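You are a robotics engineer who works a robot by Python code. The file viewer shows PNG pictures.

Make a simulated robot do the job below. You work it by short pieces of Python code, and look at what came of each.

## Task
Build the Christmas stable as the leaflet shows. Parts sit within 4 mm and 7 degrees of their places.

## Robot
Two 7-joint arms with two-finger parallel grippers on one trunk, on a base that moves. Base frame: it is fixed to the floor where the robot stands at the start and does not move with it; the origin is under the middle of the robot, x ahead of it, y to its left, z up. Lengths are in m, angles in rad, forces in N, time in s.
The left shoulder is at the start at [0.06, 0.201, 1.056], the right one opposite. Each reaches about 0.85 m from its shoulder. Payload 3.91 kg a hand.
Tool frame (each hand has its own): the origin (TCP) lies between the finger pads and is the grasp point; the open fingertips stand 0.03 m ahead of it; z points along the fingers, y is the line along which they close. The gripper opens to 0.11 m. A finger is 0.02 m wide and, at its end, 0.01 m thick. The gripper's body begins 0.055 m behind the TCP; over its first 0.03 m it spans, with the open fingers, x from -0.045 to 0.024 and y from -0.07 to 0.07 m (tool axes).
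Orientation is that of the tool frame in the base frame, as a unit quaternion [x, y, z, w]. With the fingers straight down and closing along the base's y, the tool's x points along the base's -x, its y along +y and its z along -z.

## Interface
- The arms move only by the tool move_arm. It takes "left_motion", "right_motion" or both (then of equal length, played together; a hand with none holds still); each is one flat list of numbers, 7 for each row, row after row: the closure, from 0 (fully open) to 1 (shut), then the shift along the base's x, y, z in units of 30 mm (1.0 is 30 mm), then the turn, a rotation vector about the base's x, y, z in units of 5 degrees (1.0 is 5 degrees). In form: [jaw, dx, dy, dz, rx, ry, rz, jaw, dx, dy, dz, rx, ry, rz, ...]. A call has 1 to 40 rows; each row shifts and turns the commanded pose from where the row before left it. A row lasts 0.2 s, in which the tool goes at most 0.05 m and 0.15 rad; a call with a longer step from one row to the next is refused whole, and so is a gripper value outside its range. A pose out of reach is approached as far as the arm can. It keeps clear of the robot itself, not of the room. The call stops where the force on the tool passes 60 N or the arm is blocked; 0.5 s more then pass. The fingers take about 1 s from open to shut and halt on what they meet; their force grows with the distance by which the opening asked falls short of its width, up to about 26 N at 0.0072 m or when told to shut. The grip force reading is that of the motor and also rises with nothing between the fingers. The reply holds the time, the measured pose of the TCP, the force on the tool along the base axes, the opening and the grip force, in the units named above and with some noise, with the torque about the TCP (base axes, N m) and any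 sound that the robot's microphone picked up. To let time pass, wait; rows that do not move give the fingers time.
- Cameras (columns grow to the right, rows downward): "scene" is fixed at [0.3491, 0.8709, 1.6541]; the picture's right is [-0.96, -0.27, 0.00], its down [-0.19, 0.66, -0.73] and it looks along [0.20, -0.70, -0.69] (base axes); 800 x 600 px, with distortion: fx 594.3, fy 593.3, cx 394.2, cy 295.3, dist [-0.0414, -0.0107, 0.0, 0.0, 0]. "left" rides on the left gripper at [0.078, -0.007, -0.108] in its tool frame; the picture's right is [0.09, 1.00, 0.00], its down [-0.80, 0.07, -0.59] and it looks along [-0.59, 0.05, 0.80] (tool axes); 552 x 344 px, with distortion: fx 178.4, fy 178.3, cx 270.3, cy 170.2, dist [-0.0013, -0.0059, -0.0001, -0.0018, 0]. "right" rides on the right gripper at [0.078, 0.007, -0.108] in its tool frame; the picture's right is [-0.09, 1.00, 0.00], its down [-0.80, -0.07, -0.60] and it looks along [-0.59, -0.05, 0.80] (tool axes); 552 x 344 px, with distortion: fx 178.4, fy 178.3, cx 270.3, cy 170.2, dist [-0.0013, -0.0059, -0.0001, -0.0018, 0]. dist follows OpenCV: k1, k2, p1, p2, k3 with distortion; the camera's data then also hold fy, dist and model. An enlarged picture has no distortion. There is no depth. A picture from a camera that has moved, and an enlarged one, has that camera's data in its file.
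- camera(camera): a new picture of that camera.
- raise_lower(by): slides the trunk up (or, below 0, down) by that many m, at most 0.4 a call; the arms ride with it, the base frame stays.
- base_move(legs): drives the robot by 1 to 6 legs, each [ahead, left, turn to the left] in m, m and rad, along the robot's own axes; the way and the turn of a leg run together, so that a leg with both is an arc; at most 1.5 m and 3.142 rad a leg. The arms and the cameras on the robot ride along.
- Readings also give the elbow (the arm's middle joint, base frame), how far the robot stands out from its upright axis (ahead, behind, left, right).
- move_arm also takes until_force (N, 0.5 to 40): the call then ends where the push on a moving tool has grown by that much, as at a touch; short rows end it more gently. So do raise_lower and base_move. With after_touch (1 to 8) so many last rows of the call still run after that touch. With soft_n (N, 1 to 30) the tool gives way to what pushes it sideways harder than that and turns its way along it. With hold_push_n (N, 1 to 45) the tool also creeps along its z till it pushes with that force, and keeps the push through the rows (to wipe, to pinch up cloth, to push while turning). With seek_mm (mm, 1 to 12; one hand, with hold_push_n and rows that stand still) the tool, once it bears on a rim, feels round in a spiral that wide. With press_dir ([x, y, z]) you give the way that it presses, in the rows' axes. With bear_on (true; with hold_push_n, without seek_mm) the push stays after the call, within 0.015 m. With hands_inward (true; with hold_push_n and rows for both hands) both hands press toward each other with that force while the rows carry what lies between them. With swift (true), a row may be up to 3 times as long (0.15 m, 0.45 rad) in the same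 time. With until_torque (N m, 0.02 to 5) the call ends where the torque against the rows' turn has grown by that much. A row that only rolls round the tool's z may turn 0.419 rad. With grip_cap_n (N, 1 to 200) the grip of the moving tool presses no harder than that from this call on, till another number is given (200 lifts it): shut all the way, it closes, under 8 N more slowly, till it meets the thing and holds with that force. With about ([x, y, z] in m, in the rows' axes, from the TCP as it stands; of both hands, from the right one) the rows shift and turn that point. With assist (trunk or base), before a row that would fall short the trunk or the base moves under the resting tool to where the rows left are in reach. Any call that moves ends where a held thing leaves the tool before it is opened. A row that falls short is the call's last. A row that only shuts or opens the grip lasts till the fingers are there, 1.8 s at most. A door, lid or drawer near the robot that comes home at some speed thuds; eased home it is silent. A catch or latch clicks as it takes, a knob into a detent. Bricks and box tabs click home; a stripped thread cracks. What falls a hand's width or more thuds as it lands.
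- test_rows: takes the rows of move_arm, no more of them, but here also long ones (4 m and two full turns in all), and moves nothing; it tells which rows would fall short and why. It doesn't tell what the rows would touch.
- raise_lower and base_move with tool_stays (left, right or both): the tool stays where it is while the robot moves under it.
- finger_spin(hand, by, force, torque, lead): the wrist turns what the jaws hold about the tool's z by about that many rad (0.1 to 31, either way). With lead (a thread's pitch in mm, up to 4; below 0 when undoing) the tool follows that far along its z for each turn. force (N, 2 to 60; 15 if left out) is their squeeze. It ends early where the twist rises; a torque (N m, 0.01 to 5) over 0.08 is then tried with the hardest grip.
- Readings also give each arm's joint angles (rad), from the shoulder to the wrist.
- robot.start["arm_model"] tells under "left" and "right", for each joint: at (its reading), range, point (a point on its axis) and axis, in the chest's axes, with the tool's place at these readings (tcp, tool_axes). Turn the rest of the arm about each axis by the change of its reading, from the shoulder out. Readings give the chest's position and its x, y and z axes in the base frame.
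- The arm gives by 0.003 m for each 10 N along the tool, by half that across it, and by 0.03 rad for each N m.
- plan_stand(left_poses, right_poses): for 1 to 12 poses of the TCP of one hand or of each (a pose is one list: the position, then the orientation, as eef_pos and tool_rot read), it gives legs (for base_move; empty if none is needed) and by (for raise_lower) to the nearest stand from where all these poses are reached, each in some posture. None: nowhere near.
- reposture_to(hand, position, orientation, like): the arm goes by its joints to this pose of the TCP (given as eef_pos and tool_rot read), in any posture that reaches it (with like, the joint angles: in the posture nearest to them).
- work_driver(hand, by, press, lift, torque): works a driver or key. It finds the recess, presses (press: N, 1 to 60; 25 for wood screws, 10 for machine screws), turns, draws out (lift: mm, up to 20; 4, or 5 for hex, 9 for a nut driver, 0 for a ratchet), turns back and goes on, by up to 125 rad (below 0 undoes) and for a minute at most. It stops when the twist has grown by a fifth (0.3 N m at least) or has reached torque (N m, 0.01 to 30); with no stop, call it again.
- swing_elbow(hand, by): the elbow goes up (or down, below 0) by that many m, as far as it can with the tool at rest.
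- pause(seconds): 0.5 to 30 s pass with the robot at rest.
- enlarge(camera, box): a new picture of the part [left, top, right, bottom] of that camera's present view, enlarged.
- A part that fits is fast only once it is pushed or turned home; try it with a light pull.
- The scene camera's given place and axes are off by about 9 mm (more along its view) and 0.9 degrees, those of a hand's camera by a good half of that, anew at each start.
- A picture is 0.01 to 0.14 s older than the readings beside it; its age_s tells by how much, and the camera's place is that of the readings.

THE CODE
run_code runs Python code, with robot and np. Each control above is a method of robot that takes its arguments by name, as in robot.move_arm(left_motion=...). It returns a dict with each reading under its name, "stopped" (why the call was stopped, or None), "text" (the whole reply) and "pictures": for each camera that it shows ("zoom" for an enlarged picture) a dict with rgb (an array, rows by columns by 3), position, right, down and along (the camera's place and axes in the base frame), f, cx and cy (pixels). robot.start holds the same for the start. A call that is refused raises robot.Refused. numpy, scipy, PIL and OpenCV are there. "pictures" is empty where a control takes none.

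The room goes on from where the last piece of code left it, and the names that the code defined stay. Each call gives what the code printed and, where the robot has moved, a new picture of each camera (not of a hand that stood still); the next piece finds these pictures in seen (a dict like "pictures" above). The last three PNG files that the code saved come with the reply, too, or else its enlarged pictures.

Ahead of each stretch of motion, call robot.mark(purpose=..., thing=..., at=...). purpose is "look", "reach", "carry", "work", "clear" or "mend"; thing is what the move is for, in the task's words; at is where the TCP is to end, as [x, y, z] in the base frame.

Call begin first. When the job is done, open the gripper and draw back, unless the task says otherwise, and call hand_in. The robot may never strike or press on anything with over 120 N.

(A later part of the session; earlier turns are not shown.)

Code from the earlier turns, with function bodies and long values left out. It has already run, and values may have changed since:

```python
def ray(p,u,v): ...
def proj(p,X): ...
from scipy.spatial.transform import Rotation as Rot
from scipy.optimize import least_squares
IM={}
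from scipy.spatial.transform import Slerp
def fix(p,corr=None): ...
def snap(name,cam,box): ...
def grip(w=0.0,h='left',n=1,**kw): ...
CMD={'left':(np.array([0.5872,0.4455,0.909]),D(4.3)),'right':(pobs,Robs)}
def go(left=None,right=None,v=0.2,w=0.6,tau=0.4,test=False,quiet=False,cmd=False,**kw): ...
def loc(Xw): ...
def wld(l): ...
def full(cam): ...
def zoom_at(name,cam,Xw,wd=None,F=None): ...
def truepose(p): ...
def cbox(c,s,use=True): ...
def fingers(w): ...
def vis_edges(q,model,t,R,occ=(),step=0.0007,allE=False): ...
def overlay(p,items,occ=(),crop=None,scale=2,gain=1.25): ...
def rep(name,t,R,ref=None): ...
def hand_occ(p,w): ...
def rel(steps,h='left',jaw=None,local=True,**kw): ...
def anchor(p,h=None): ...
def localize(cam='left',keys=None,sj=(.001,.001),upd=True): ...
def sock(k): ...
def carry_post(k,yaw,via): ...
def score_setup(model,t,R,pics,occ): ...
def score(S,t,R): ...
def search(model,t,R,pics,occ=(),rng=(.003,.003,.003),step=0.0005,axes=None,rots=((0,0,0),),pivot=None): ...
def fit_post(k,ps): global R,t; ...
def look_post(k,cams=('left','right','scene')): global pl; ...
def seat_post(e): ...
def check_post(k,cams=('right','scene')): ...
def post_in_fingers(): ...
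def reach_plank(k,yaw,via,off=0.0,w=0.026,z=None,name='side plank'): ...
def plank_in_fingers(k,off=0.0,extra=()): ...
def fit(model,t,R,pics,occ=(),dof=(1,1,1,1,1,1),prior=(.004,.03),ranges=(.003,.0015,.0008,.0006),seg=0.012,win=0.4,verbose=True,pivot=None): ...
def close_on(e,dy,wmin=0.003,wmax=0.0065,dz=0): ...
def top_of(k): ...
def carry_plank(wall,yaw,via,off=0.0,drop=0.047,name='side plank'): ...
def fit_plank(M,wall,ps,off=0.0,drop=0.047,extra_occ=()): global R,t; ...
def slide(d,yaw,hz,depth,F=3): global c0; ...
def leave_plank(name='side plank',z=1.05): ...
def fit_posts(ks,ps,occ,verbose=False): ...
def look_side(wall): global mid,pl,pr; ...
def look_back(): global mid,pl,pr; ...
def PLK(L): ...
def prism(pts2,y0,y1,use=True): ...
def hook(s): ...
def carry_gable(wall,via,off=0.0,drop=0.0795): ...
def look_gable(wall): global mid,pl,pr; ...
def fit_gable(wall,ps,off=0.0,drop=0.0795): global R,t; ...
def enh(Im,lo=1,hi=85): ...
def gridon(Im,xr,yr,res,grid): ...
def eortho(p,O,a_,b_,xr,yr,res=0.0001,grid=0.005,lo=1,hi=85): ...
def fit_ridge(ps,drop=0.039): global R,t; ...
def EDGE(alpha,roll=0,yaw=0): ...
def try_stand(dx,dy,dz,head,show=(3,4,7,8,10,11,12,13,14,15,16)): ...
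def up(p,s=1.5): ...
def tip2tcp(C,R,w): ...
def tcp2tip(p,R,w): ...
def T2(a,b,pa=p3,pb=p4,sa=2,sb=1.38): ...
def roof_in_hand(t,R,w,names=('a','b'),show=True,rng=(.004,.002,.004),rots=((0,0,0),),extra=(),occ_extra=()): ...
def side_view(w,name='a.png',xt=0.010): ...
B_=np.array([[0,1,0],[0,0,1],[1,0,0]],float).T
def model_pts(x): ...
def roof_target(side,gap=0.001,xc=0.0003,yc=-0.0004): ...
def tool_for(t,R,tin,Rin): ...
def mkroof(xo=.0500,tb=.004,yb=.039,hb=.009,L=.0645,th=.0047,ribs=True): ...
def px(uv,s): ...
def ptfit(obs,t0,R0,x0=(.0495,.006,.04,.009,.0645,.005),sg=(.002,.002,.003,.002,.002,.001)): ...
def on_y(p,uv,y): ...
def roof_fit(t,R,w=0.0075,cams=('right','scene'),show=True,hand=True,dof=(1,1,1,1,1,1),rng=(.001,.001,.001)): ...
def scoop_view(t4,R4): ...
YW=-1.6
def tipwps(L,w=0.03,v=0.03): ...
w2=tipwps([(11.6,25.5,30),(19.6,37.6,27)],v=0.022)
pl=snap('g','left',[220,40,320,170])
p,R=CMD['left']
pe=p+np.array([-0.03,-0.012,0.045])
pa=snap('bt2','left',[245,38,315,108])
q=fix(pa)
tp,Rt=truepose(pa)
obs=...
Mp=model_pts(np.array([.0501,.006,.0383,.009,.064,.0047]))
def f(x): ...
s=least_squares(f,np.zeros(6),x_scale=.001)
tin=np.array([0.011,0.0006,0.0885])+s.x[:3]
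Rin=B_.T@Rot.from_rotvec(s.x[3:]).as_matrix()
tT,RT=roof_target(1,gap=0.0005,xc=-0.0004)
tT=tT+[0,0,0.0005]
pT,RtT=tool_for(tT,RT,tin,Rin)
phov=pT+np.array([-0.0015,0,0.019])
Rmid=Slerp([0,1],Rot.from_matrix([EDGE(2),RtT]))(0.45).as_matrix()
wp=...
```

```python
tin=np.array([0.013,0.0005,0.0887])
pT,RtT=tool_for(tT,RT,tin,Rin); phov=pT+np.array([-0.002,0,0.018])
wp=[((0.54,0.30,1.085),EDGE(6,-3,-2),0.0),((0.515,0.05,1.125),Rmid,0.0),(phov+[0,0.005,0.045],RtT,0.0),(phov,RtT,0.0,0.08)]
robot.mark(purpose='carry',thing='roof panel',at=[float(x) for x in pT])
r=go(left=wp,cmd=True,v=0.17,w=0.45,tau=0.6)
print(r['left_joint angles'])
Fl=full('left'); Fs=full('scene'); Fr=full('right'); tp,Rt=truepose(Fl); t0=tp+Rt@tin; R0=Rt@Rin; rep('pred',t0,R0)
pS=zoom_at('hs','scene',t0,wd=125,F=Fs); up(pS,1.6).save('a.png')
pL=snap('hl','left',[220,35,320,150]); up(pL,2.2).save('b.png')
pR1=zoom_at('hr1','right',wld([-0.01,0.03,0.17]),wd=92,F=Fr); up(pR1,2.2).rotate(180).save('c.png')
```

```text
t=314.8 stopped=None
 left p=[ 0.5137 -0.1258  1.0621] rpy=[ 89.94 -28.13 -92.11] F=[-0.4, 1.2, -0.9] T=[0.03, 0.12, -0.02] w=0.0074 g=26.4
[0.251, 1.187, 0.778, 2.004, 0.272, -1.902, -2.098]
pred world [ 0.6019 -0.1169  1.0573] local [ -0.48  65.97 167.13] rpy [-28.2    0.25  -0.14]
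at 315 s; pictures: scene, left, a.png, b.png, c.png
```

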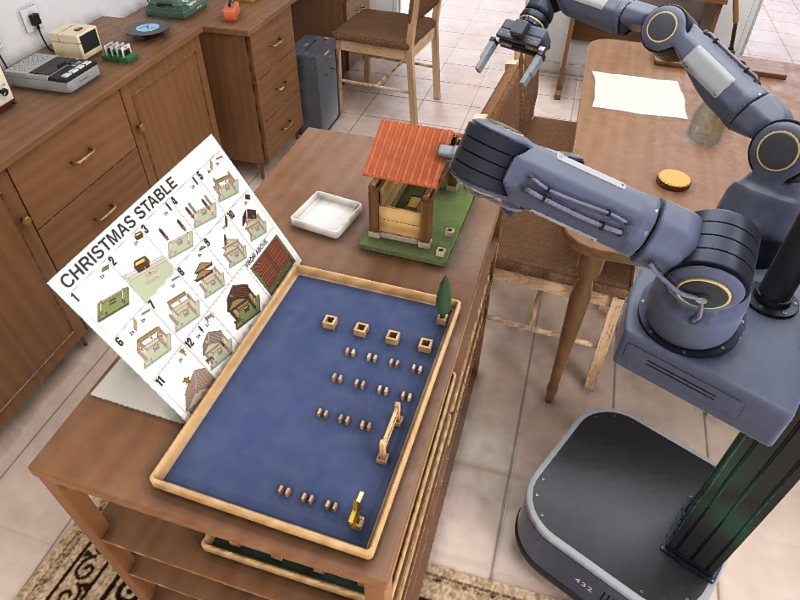

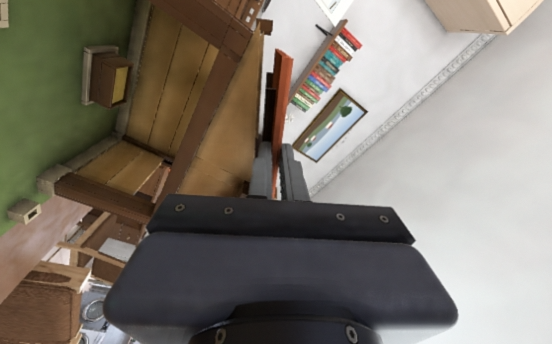

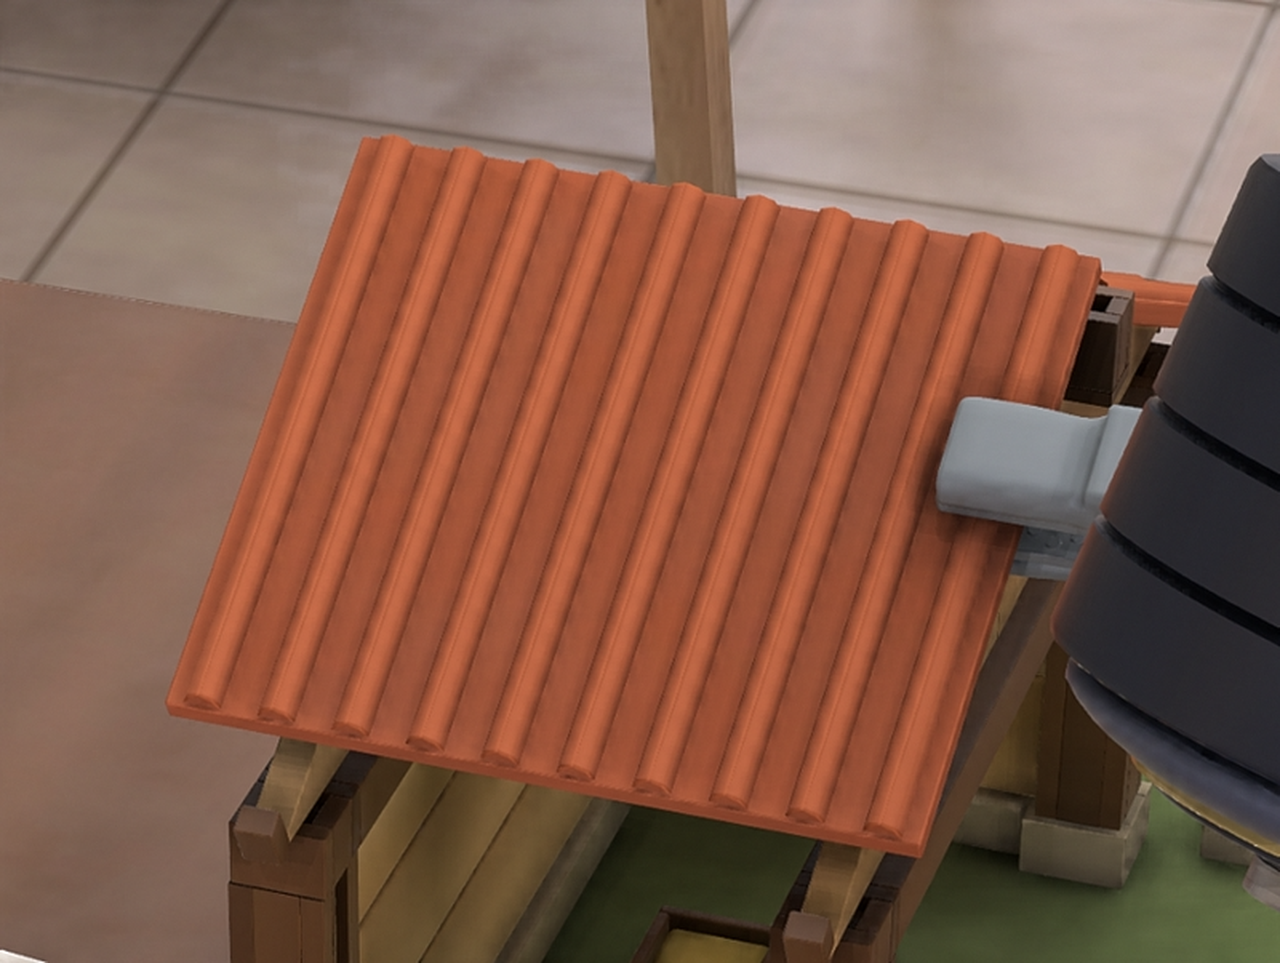

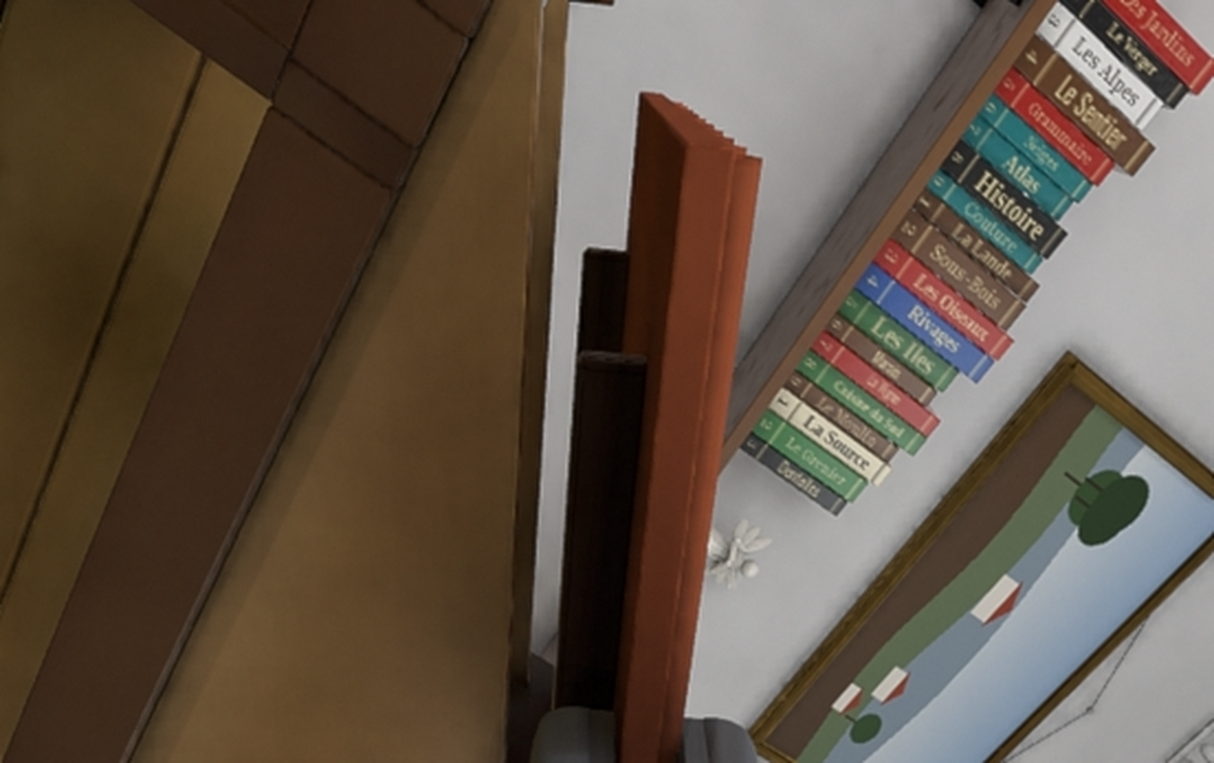

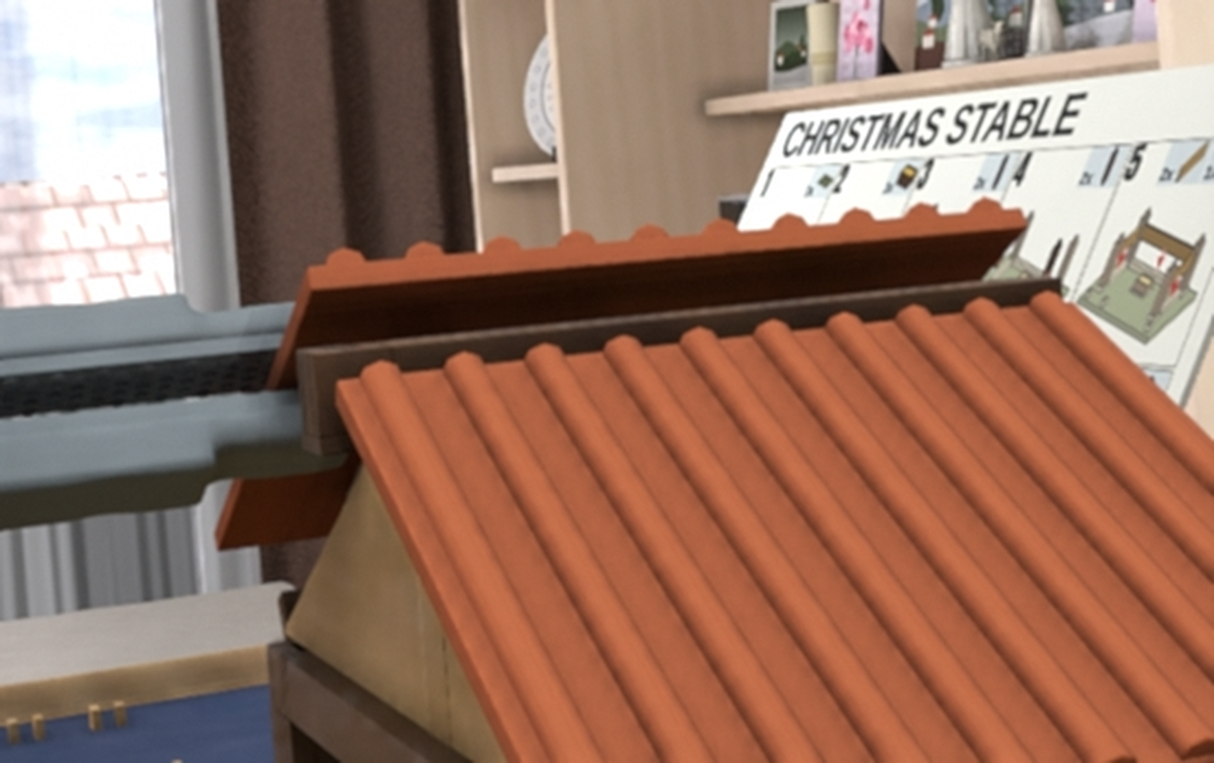

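```python
localize('right')
t5,R5=roof_fit(t0,R0,w=0.0075,rng=(.003,.003,.003))
pL2=snap('hl2','left',[235,5,315,100]); up(pL2,2.2).save('b.png')
pS2=zoom_at('hs2','scene',t5+R5@np.array([-0.065,0.01,0]),wd=55); up(pS2,1.5).save('a.png')
```

```text
f1 [ 0.72 -0.05] [8.6 8.6] 0.92; f2 [ 0.77 -0.06] [8.7 8.5] 0.94; tr [ 0.97 -0.16] [8.7 8.6] 0.95; 
right jit [ 0.16  0.19 -0.46 -0.93  0.39 -0.2 ] res 0.5
fit n [41, 43, 41, 37] med mm [0.11, 0.12, 0.19, 0.29] sd [0.06 0.14 0.08 1.46 1.48 1.32]
roof world [ 0.6033 -0.1179  1.0581] local [  0.91  65.1  167.91] rpy [-28.28   0.03  -0.32]
at 315 s; pictures: fit.png, b.png, a.png
```

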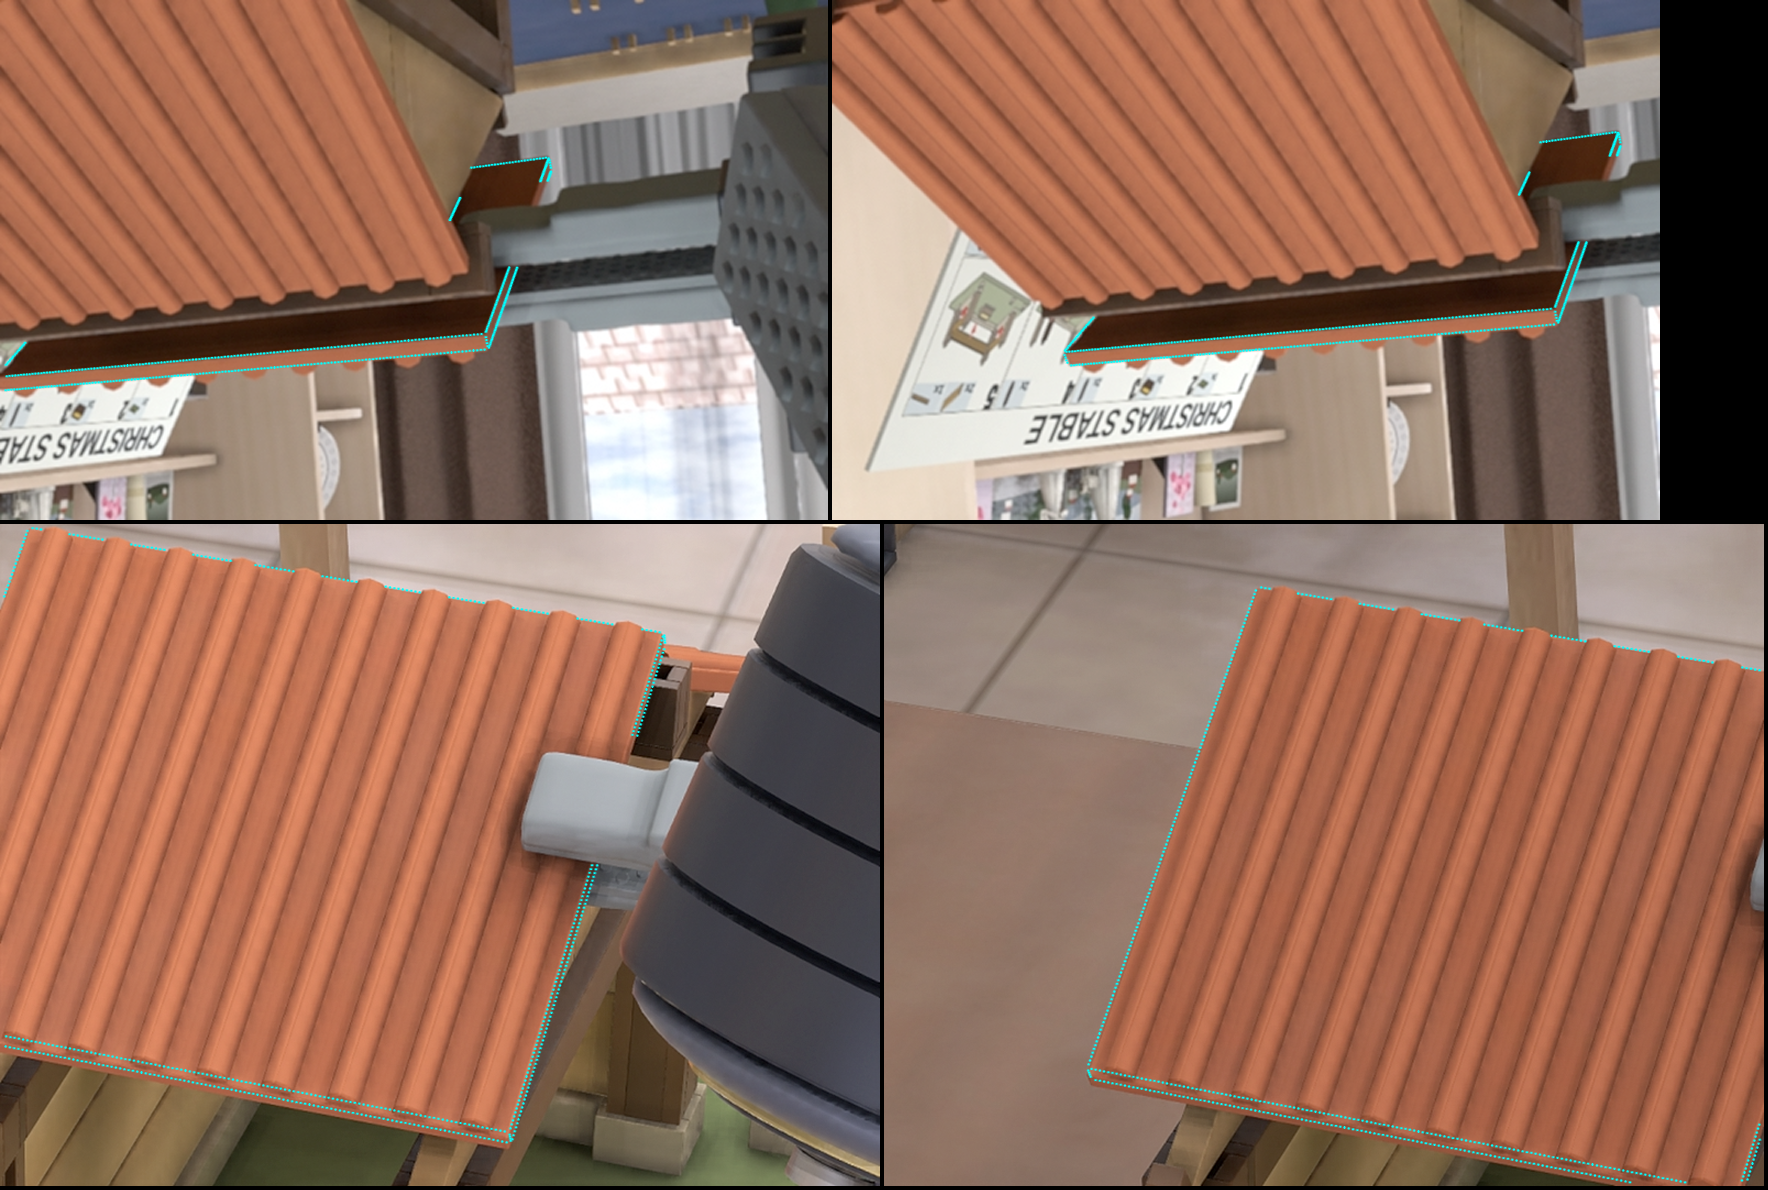

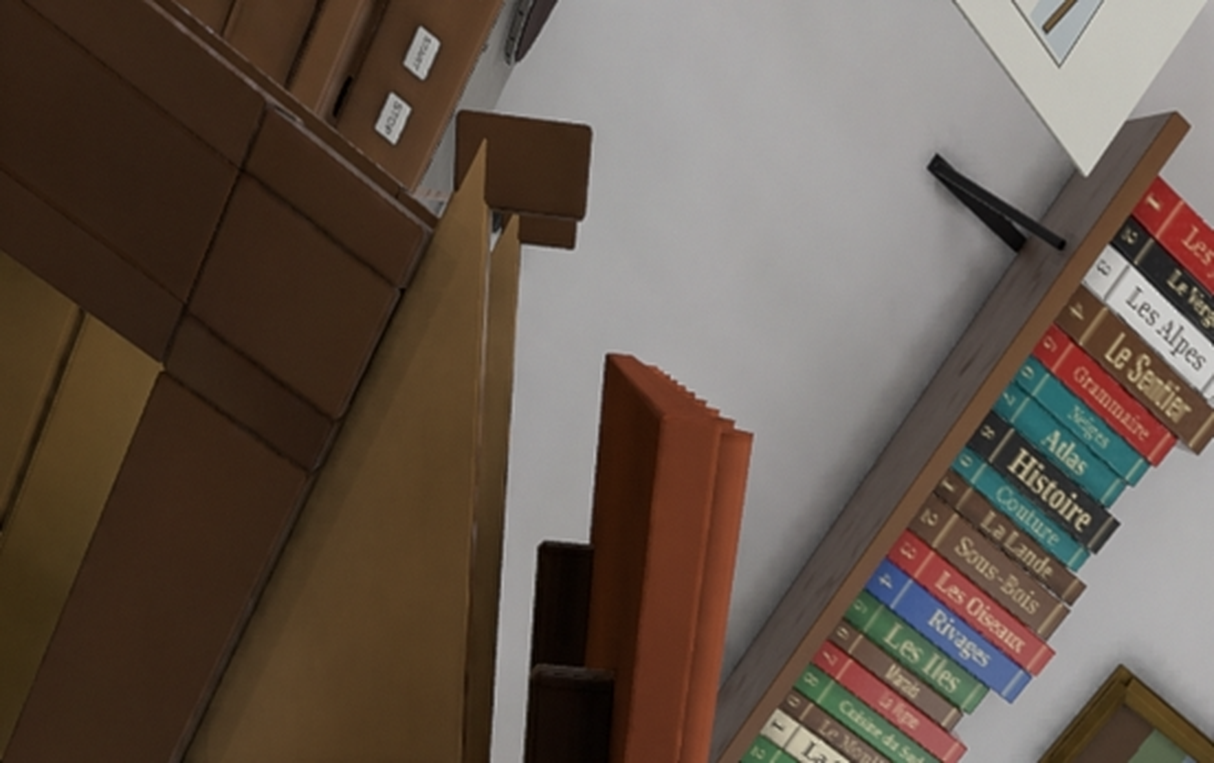

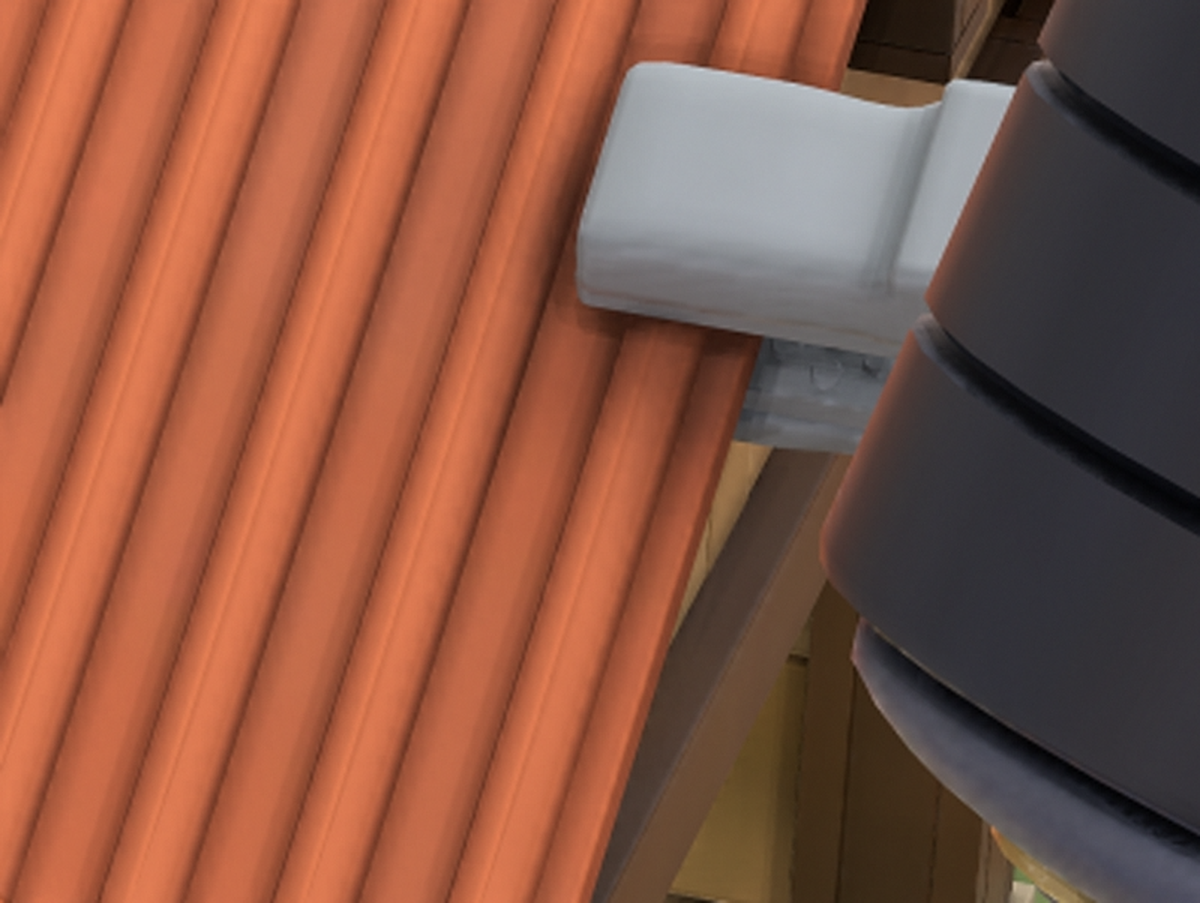

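```python
def rot180(p,uv,s): 
    h,w=p['rgb'].shape[:2]; return px((int(w*s)-1-uv[0],int(h*s)-1-uv[1]),s)
obs=[(pS,('P',1,-1,1),px((361,139),1.6)),(pS,('P',1,1,1),px((166,703),1.6)),(pS,('P',1,1,0),px((168,715),1.6)),(pS,('P',-1,1,1),px((921,846),1.6)),(pS,('P',-1,1,0),px((921,858),1.6)),(pS,('P',-1,-1,1),px((1101,259),1.6)),
 (pR1,('P',-1,-1,1),rot180(pR1,(308,268),2.2)),(pR1,('P',-1,-1,0),rot180(pR1,(309,288),2.2)),(pR1,('P',1,-1,1),rot180(pR1,(1021,211),2.2)),(pR1,('P',1,-1,0),rot180(pR1,(1028,228),2.2)),(pR1,('P',-1,1,0),rot180(pR1,(219,549),2.2))]
t6,R6,g_=ptfit(obs,t5,R5,x0=(.0501,.006,.0383,.009,.064,.0047),sg=(.0001,.0001,.0001,.0001,.0005,.0002)); rep('pts',t6,R6)
q=fix(pL2); tp,Rt=truepose(pL2); o=Rt.T@(q['position']-tp)
def at_z(uv,z):
    d=Rt.T@ray(q,*px(uv,2.2)); return ((o+d*(z-o[2])/d[2])*1000).round(1)
print('front hook',at_z((584,219),.0293),'gable tip',at_z((486,139),.0293),'rear hook',at_z((574,249),.1387),'rear tip',at_z((518,214),.1387),'nb',at_z((662,418),.0137),'fb',at_z((607,353),.1637))
print('gable F line',at_z((470,700),.0293),'gable B line',at_z((492,700),.1387))
for nm,uv,y in (('hookF +x',(789,911),127.7),('hookF -x',(829,917),127.7),('hookB +x',(240,806),126.9),('hookB -x',(281,814),126.9)): print(nm,on_y(pS,px(uv,1.6),y/1000))
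```

```text
geo [50.1   6.   38.3   9.   64.24  4.57] sd [0.1  0.1  0.1  0.1  0.23 0.18 0.15 0.37 0.24 5.21 2.4  2.92] res [0.1 1.1 0.5 0.7 0.5 0.5 1.  0.5 0.3 0.5 1.1]
pts world [ 0.6035 -0.1172  1.0573] local [  1.06  65.74 167.13] rpy [-28.64   0.32  -0.46]
front hook [ 89.4 -11.1  29.3] gable tip [ 93.7 -19.4  29.3] rear hook [ 89.  -11.2 138.7] rear tip [ 92.3 -19.6 138.7] nb [77.1 -4.  13.7] fb [ 76.2  -4.4 163.7]
gable F line [ 51.3 -18.7  29.3] gable B line [ 26.7 -19.6 138.7]
hookF +x [-50.57 127.7  120.39]
hookF -x [-58.35 127.7  120.76]
hookB +x [ 59.29 126.9  119.75]
hookB -x [ 50.94 126.9  119.72]
at 315 s; pictures: none, as the robot has not moved
```

```python
robot.mark(purpose='carry',thing='roof panel',at=[float(x) for x in pT])
r=rel([(-0.6,1.2,-1.2,0.15,0,0.15),(-0.5,1.0,-2.3,0.15,0,0.15),(0,0,-2.8),(0,0,-2.5),(0,0,-2),(0,0,-2),(0,0,-1.7),(0,0,-1.3),(0,0,-0.8)],until_force=2.5)
pL2=snap('hl2','left',[235,25,315,120]); up(pL2,2.2).save('b.png')
pS=zoom_at('hs','scene',wld([0,0.068,0.15]),wd=125); up(pS,1.6).save('a.png')
pR1=zoom_at('hr1','right',wld([-0.01,0.03,0.17]),wd=92); up(pR1,2.2).rotate(180).save('c.png')
```

```text
t=316.8 stopped=None
 left p=[ 0.5123 -0.1231  1.0459] rpy=[ 89.98 -27.95 -91.59] F=[-0.9, 0.0, -1.1] T=[0.01, 0.09, 0.0] w=0.0074 g=26.4
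  moved [ -1.5   2.6 -16.2]
at 317 s; pictures: scene, left, b.png, a.png, c.png
```

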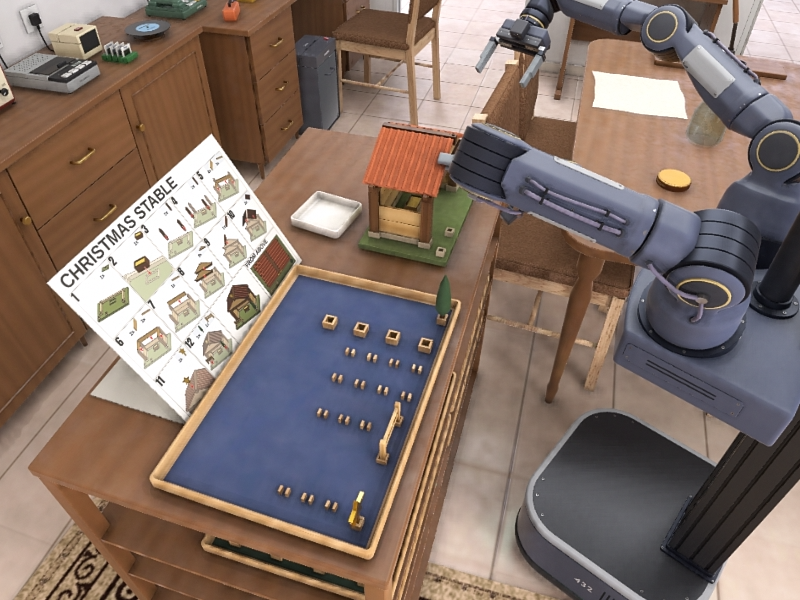

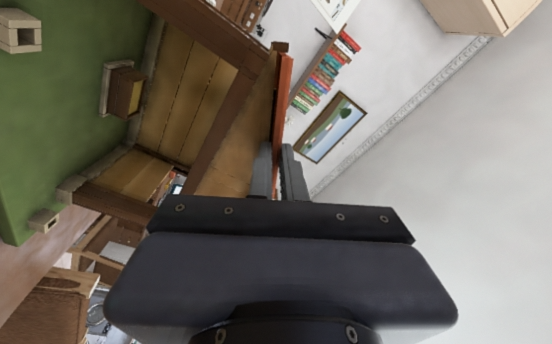

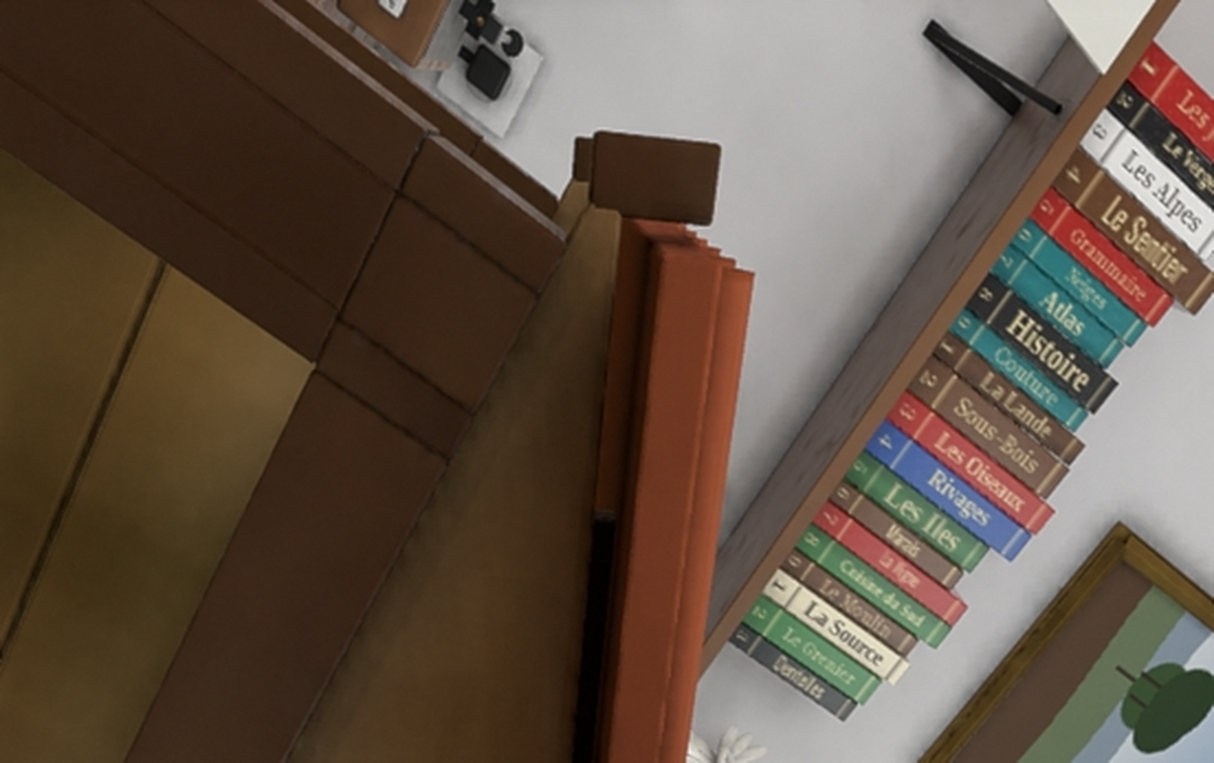

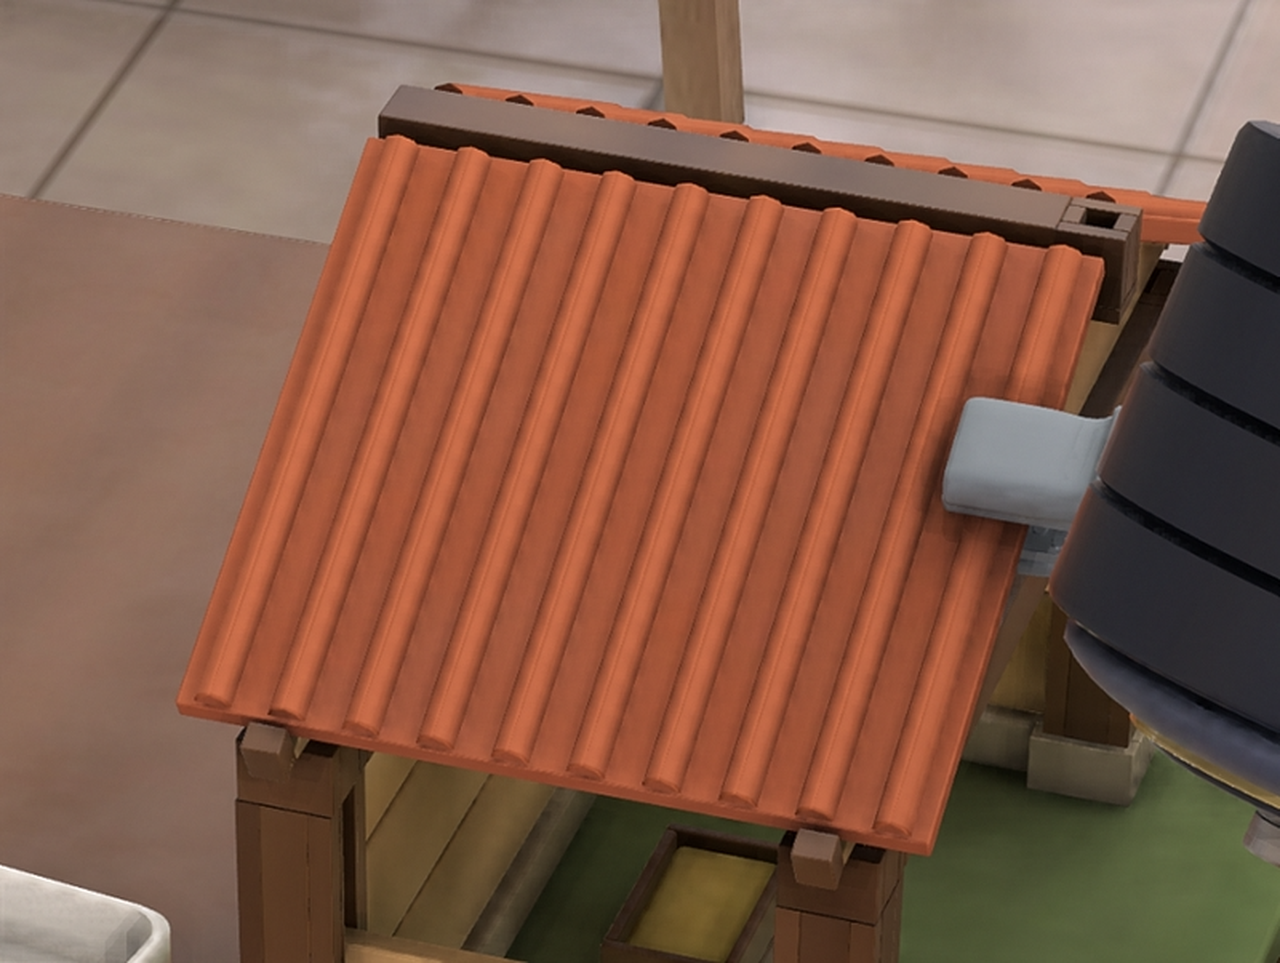

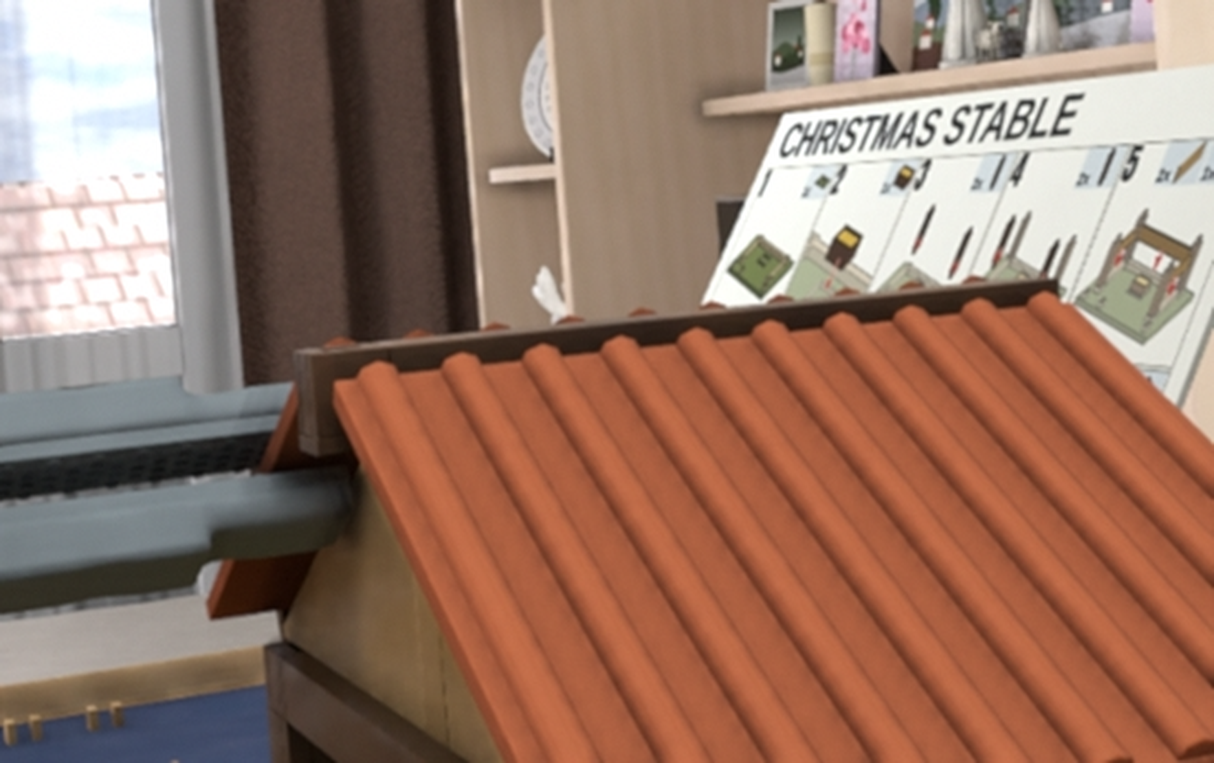

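```python
r=rel([(0,0.4,-0.9),(0,0.3,-0.8),(0,0.1,-0.6),(0,0,-0.5),(0,0,-0.4)],until_force=2.5)
pL2=snap('hl2','left',[235,25,315,120]); up(pL2,2.2).save('b.png')
pS=zoom_at('hs','scene',wld([0,0.068,0.15]),wd=125); up(pS,1.4).save('a.png')
```

```text
t=318.1 stopped=None
 left p=[ 0.5112 -0.1232  1.0435] rpy=[ 90.35 -28.01 -91.86] F=[-1.2, -0.1, 0.5] T=[0.06, -0.03, -0.05] w=0.0074 g=25.7
  moved [-1.1 -0.1 -2.4]
at 318 s; pictures: scene, left, b.png, a.png
```

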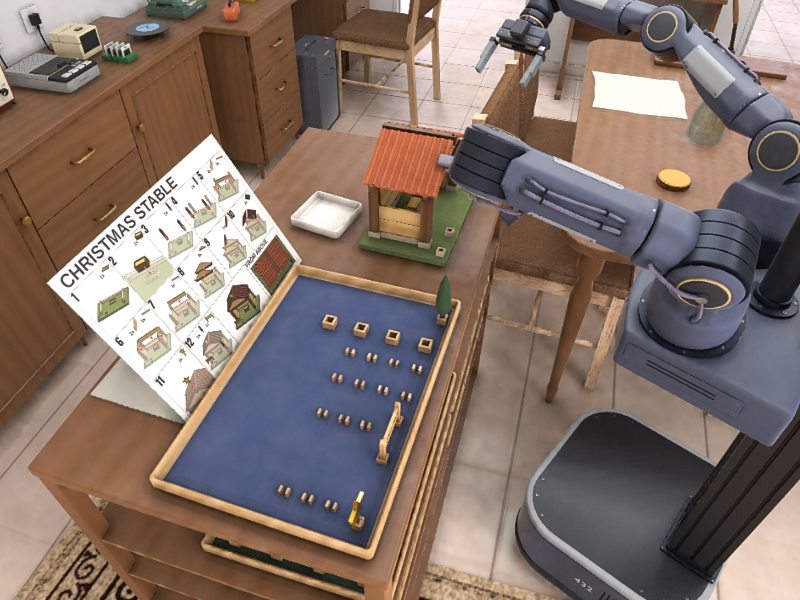

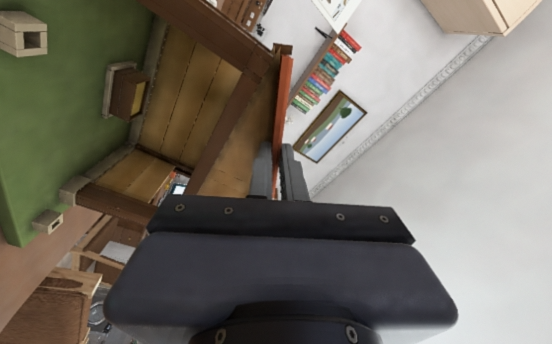

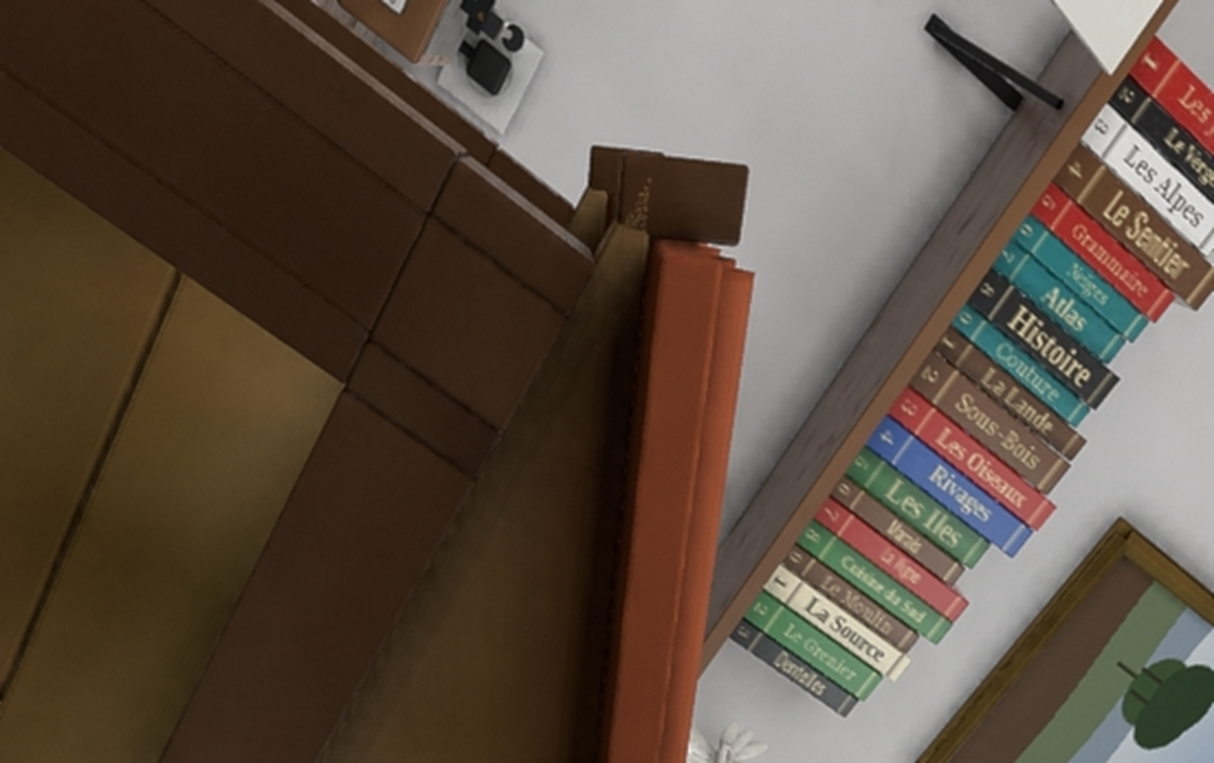

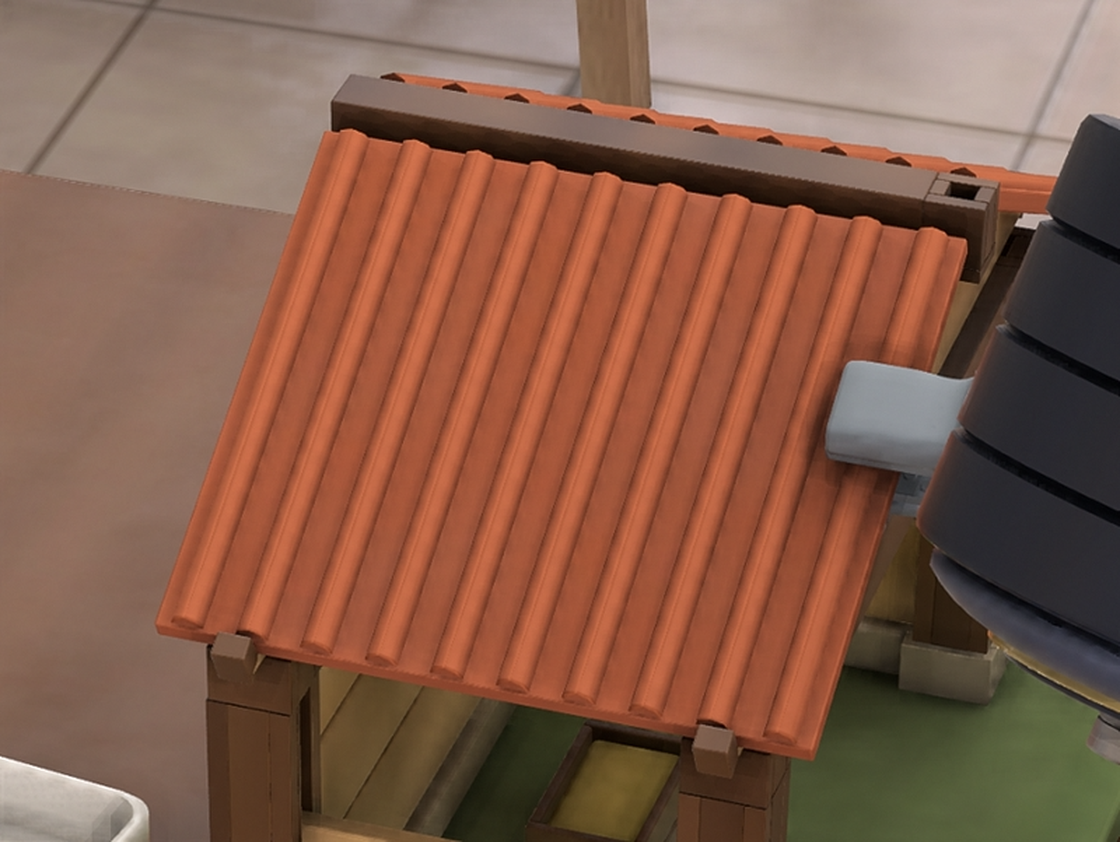

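```python
Fs=full('scene')
pst=zoom_at('st_s','scene',(0.49,0.535,0.905),wd=75,F=Fs); up(pst,1.4).save('a.png')
pfe=zoom_at('fe_s','scene',(0.485,0.395,0.895),wd=100,F=Fs); up(pfe,1.4).save('b.png')
ptr=zoom_at('tr_s','scene',(0.467,0.127,0.925),wd=85,F=Fs); up(ptr,1.4).save('c.png')
print([k for k in IM if 'st' in k.lower() or 'fe' in k.lower() or 'tr' in k.lower()])
```

```text
['h1tr', 'h2tr', 'h3tr', 'h4tr', 'h6tr', 'h8tr', 'h9tr', 'h10tr', 'h11tr', 'h12tr', 'h13tr', 'h14tr', 'h15tr', 'h16tr', 'h17tr', 'h18tr', 'h19tr', 'h20tr', 'h21tr', 'h22tr', 'h23tr', 'h24tr', 'h25tr', 'h26tr', 'h27tr', 'h28tr', 'h29tr', 'h30tr', 'h31tr', 'h32tr', 'h33tr', 'h34tr', 'h35tr', 'h36tr', 'h37tr', 'h38tr', 'h39tr', 's_stable', 'h40tr', 'h41tr', 'h42tr', 'h43tr', 'tray', 'h44tr', 'st_s', 'fe_s', 'tr_s']
at 318 s; pictures: a.png, b.png, c.png
```

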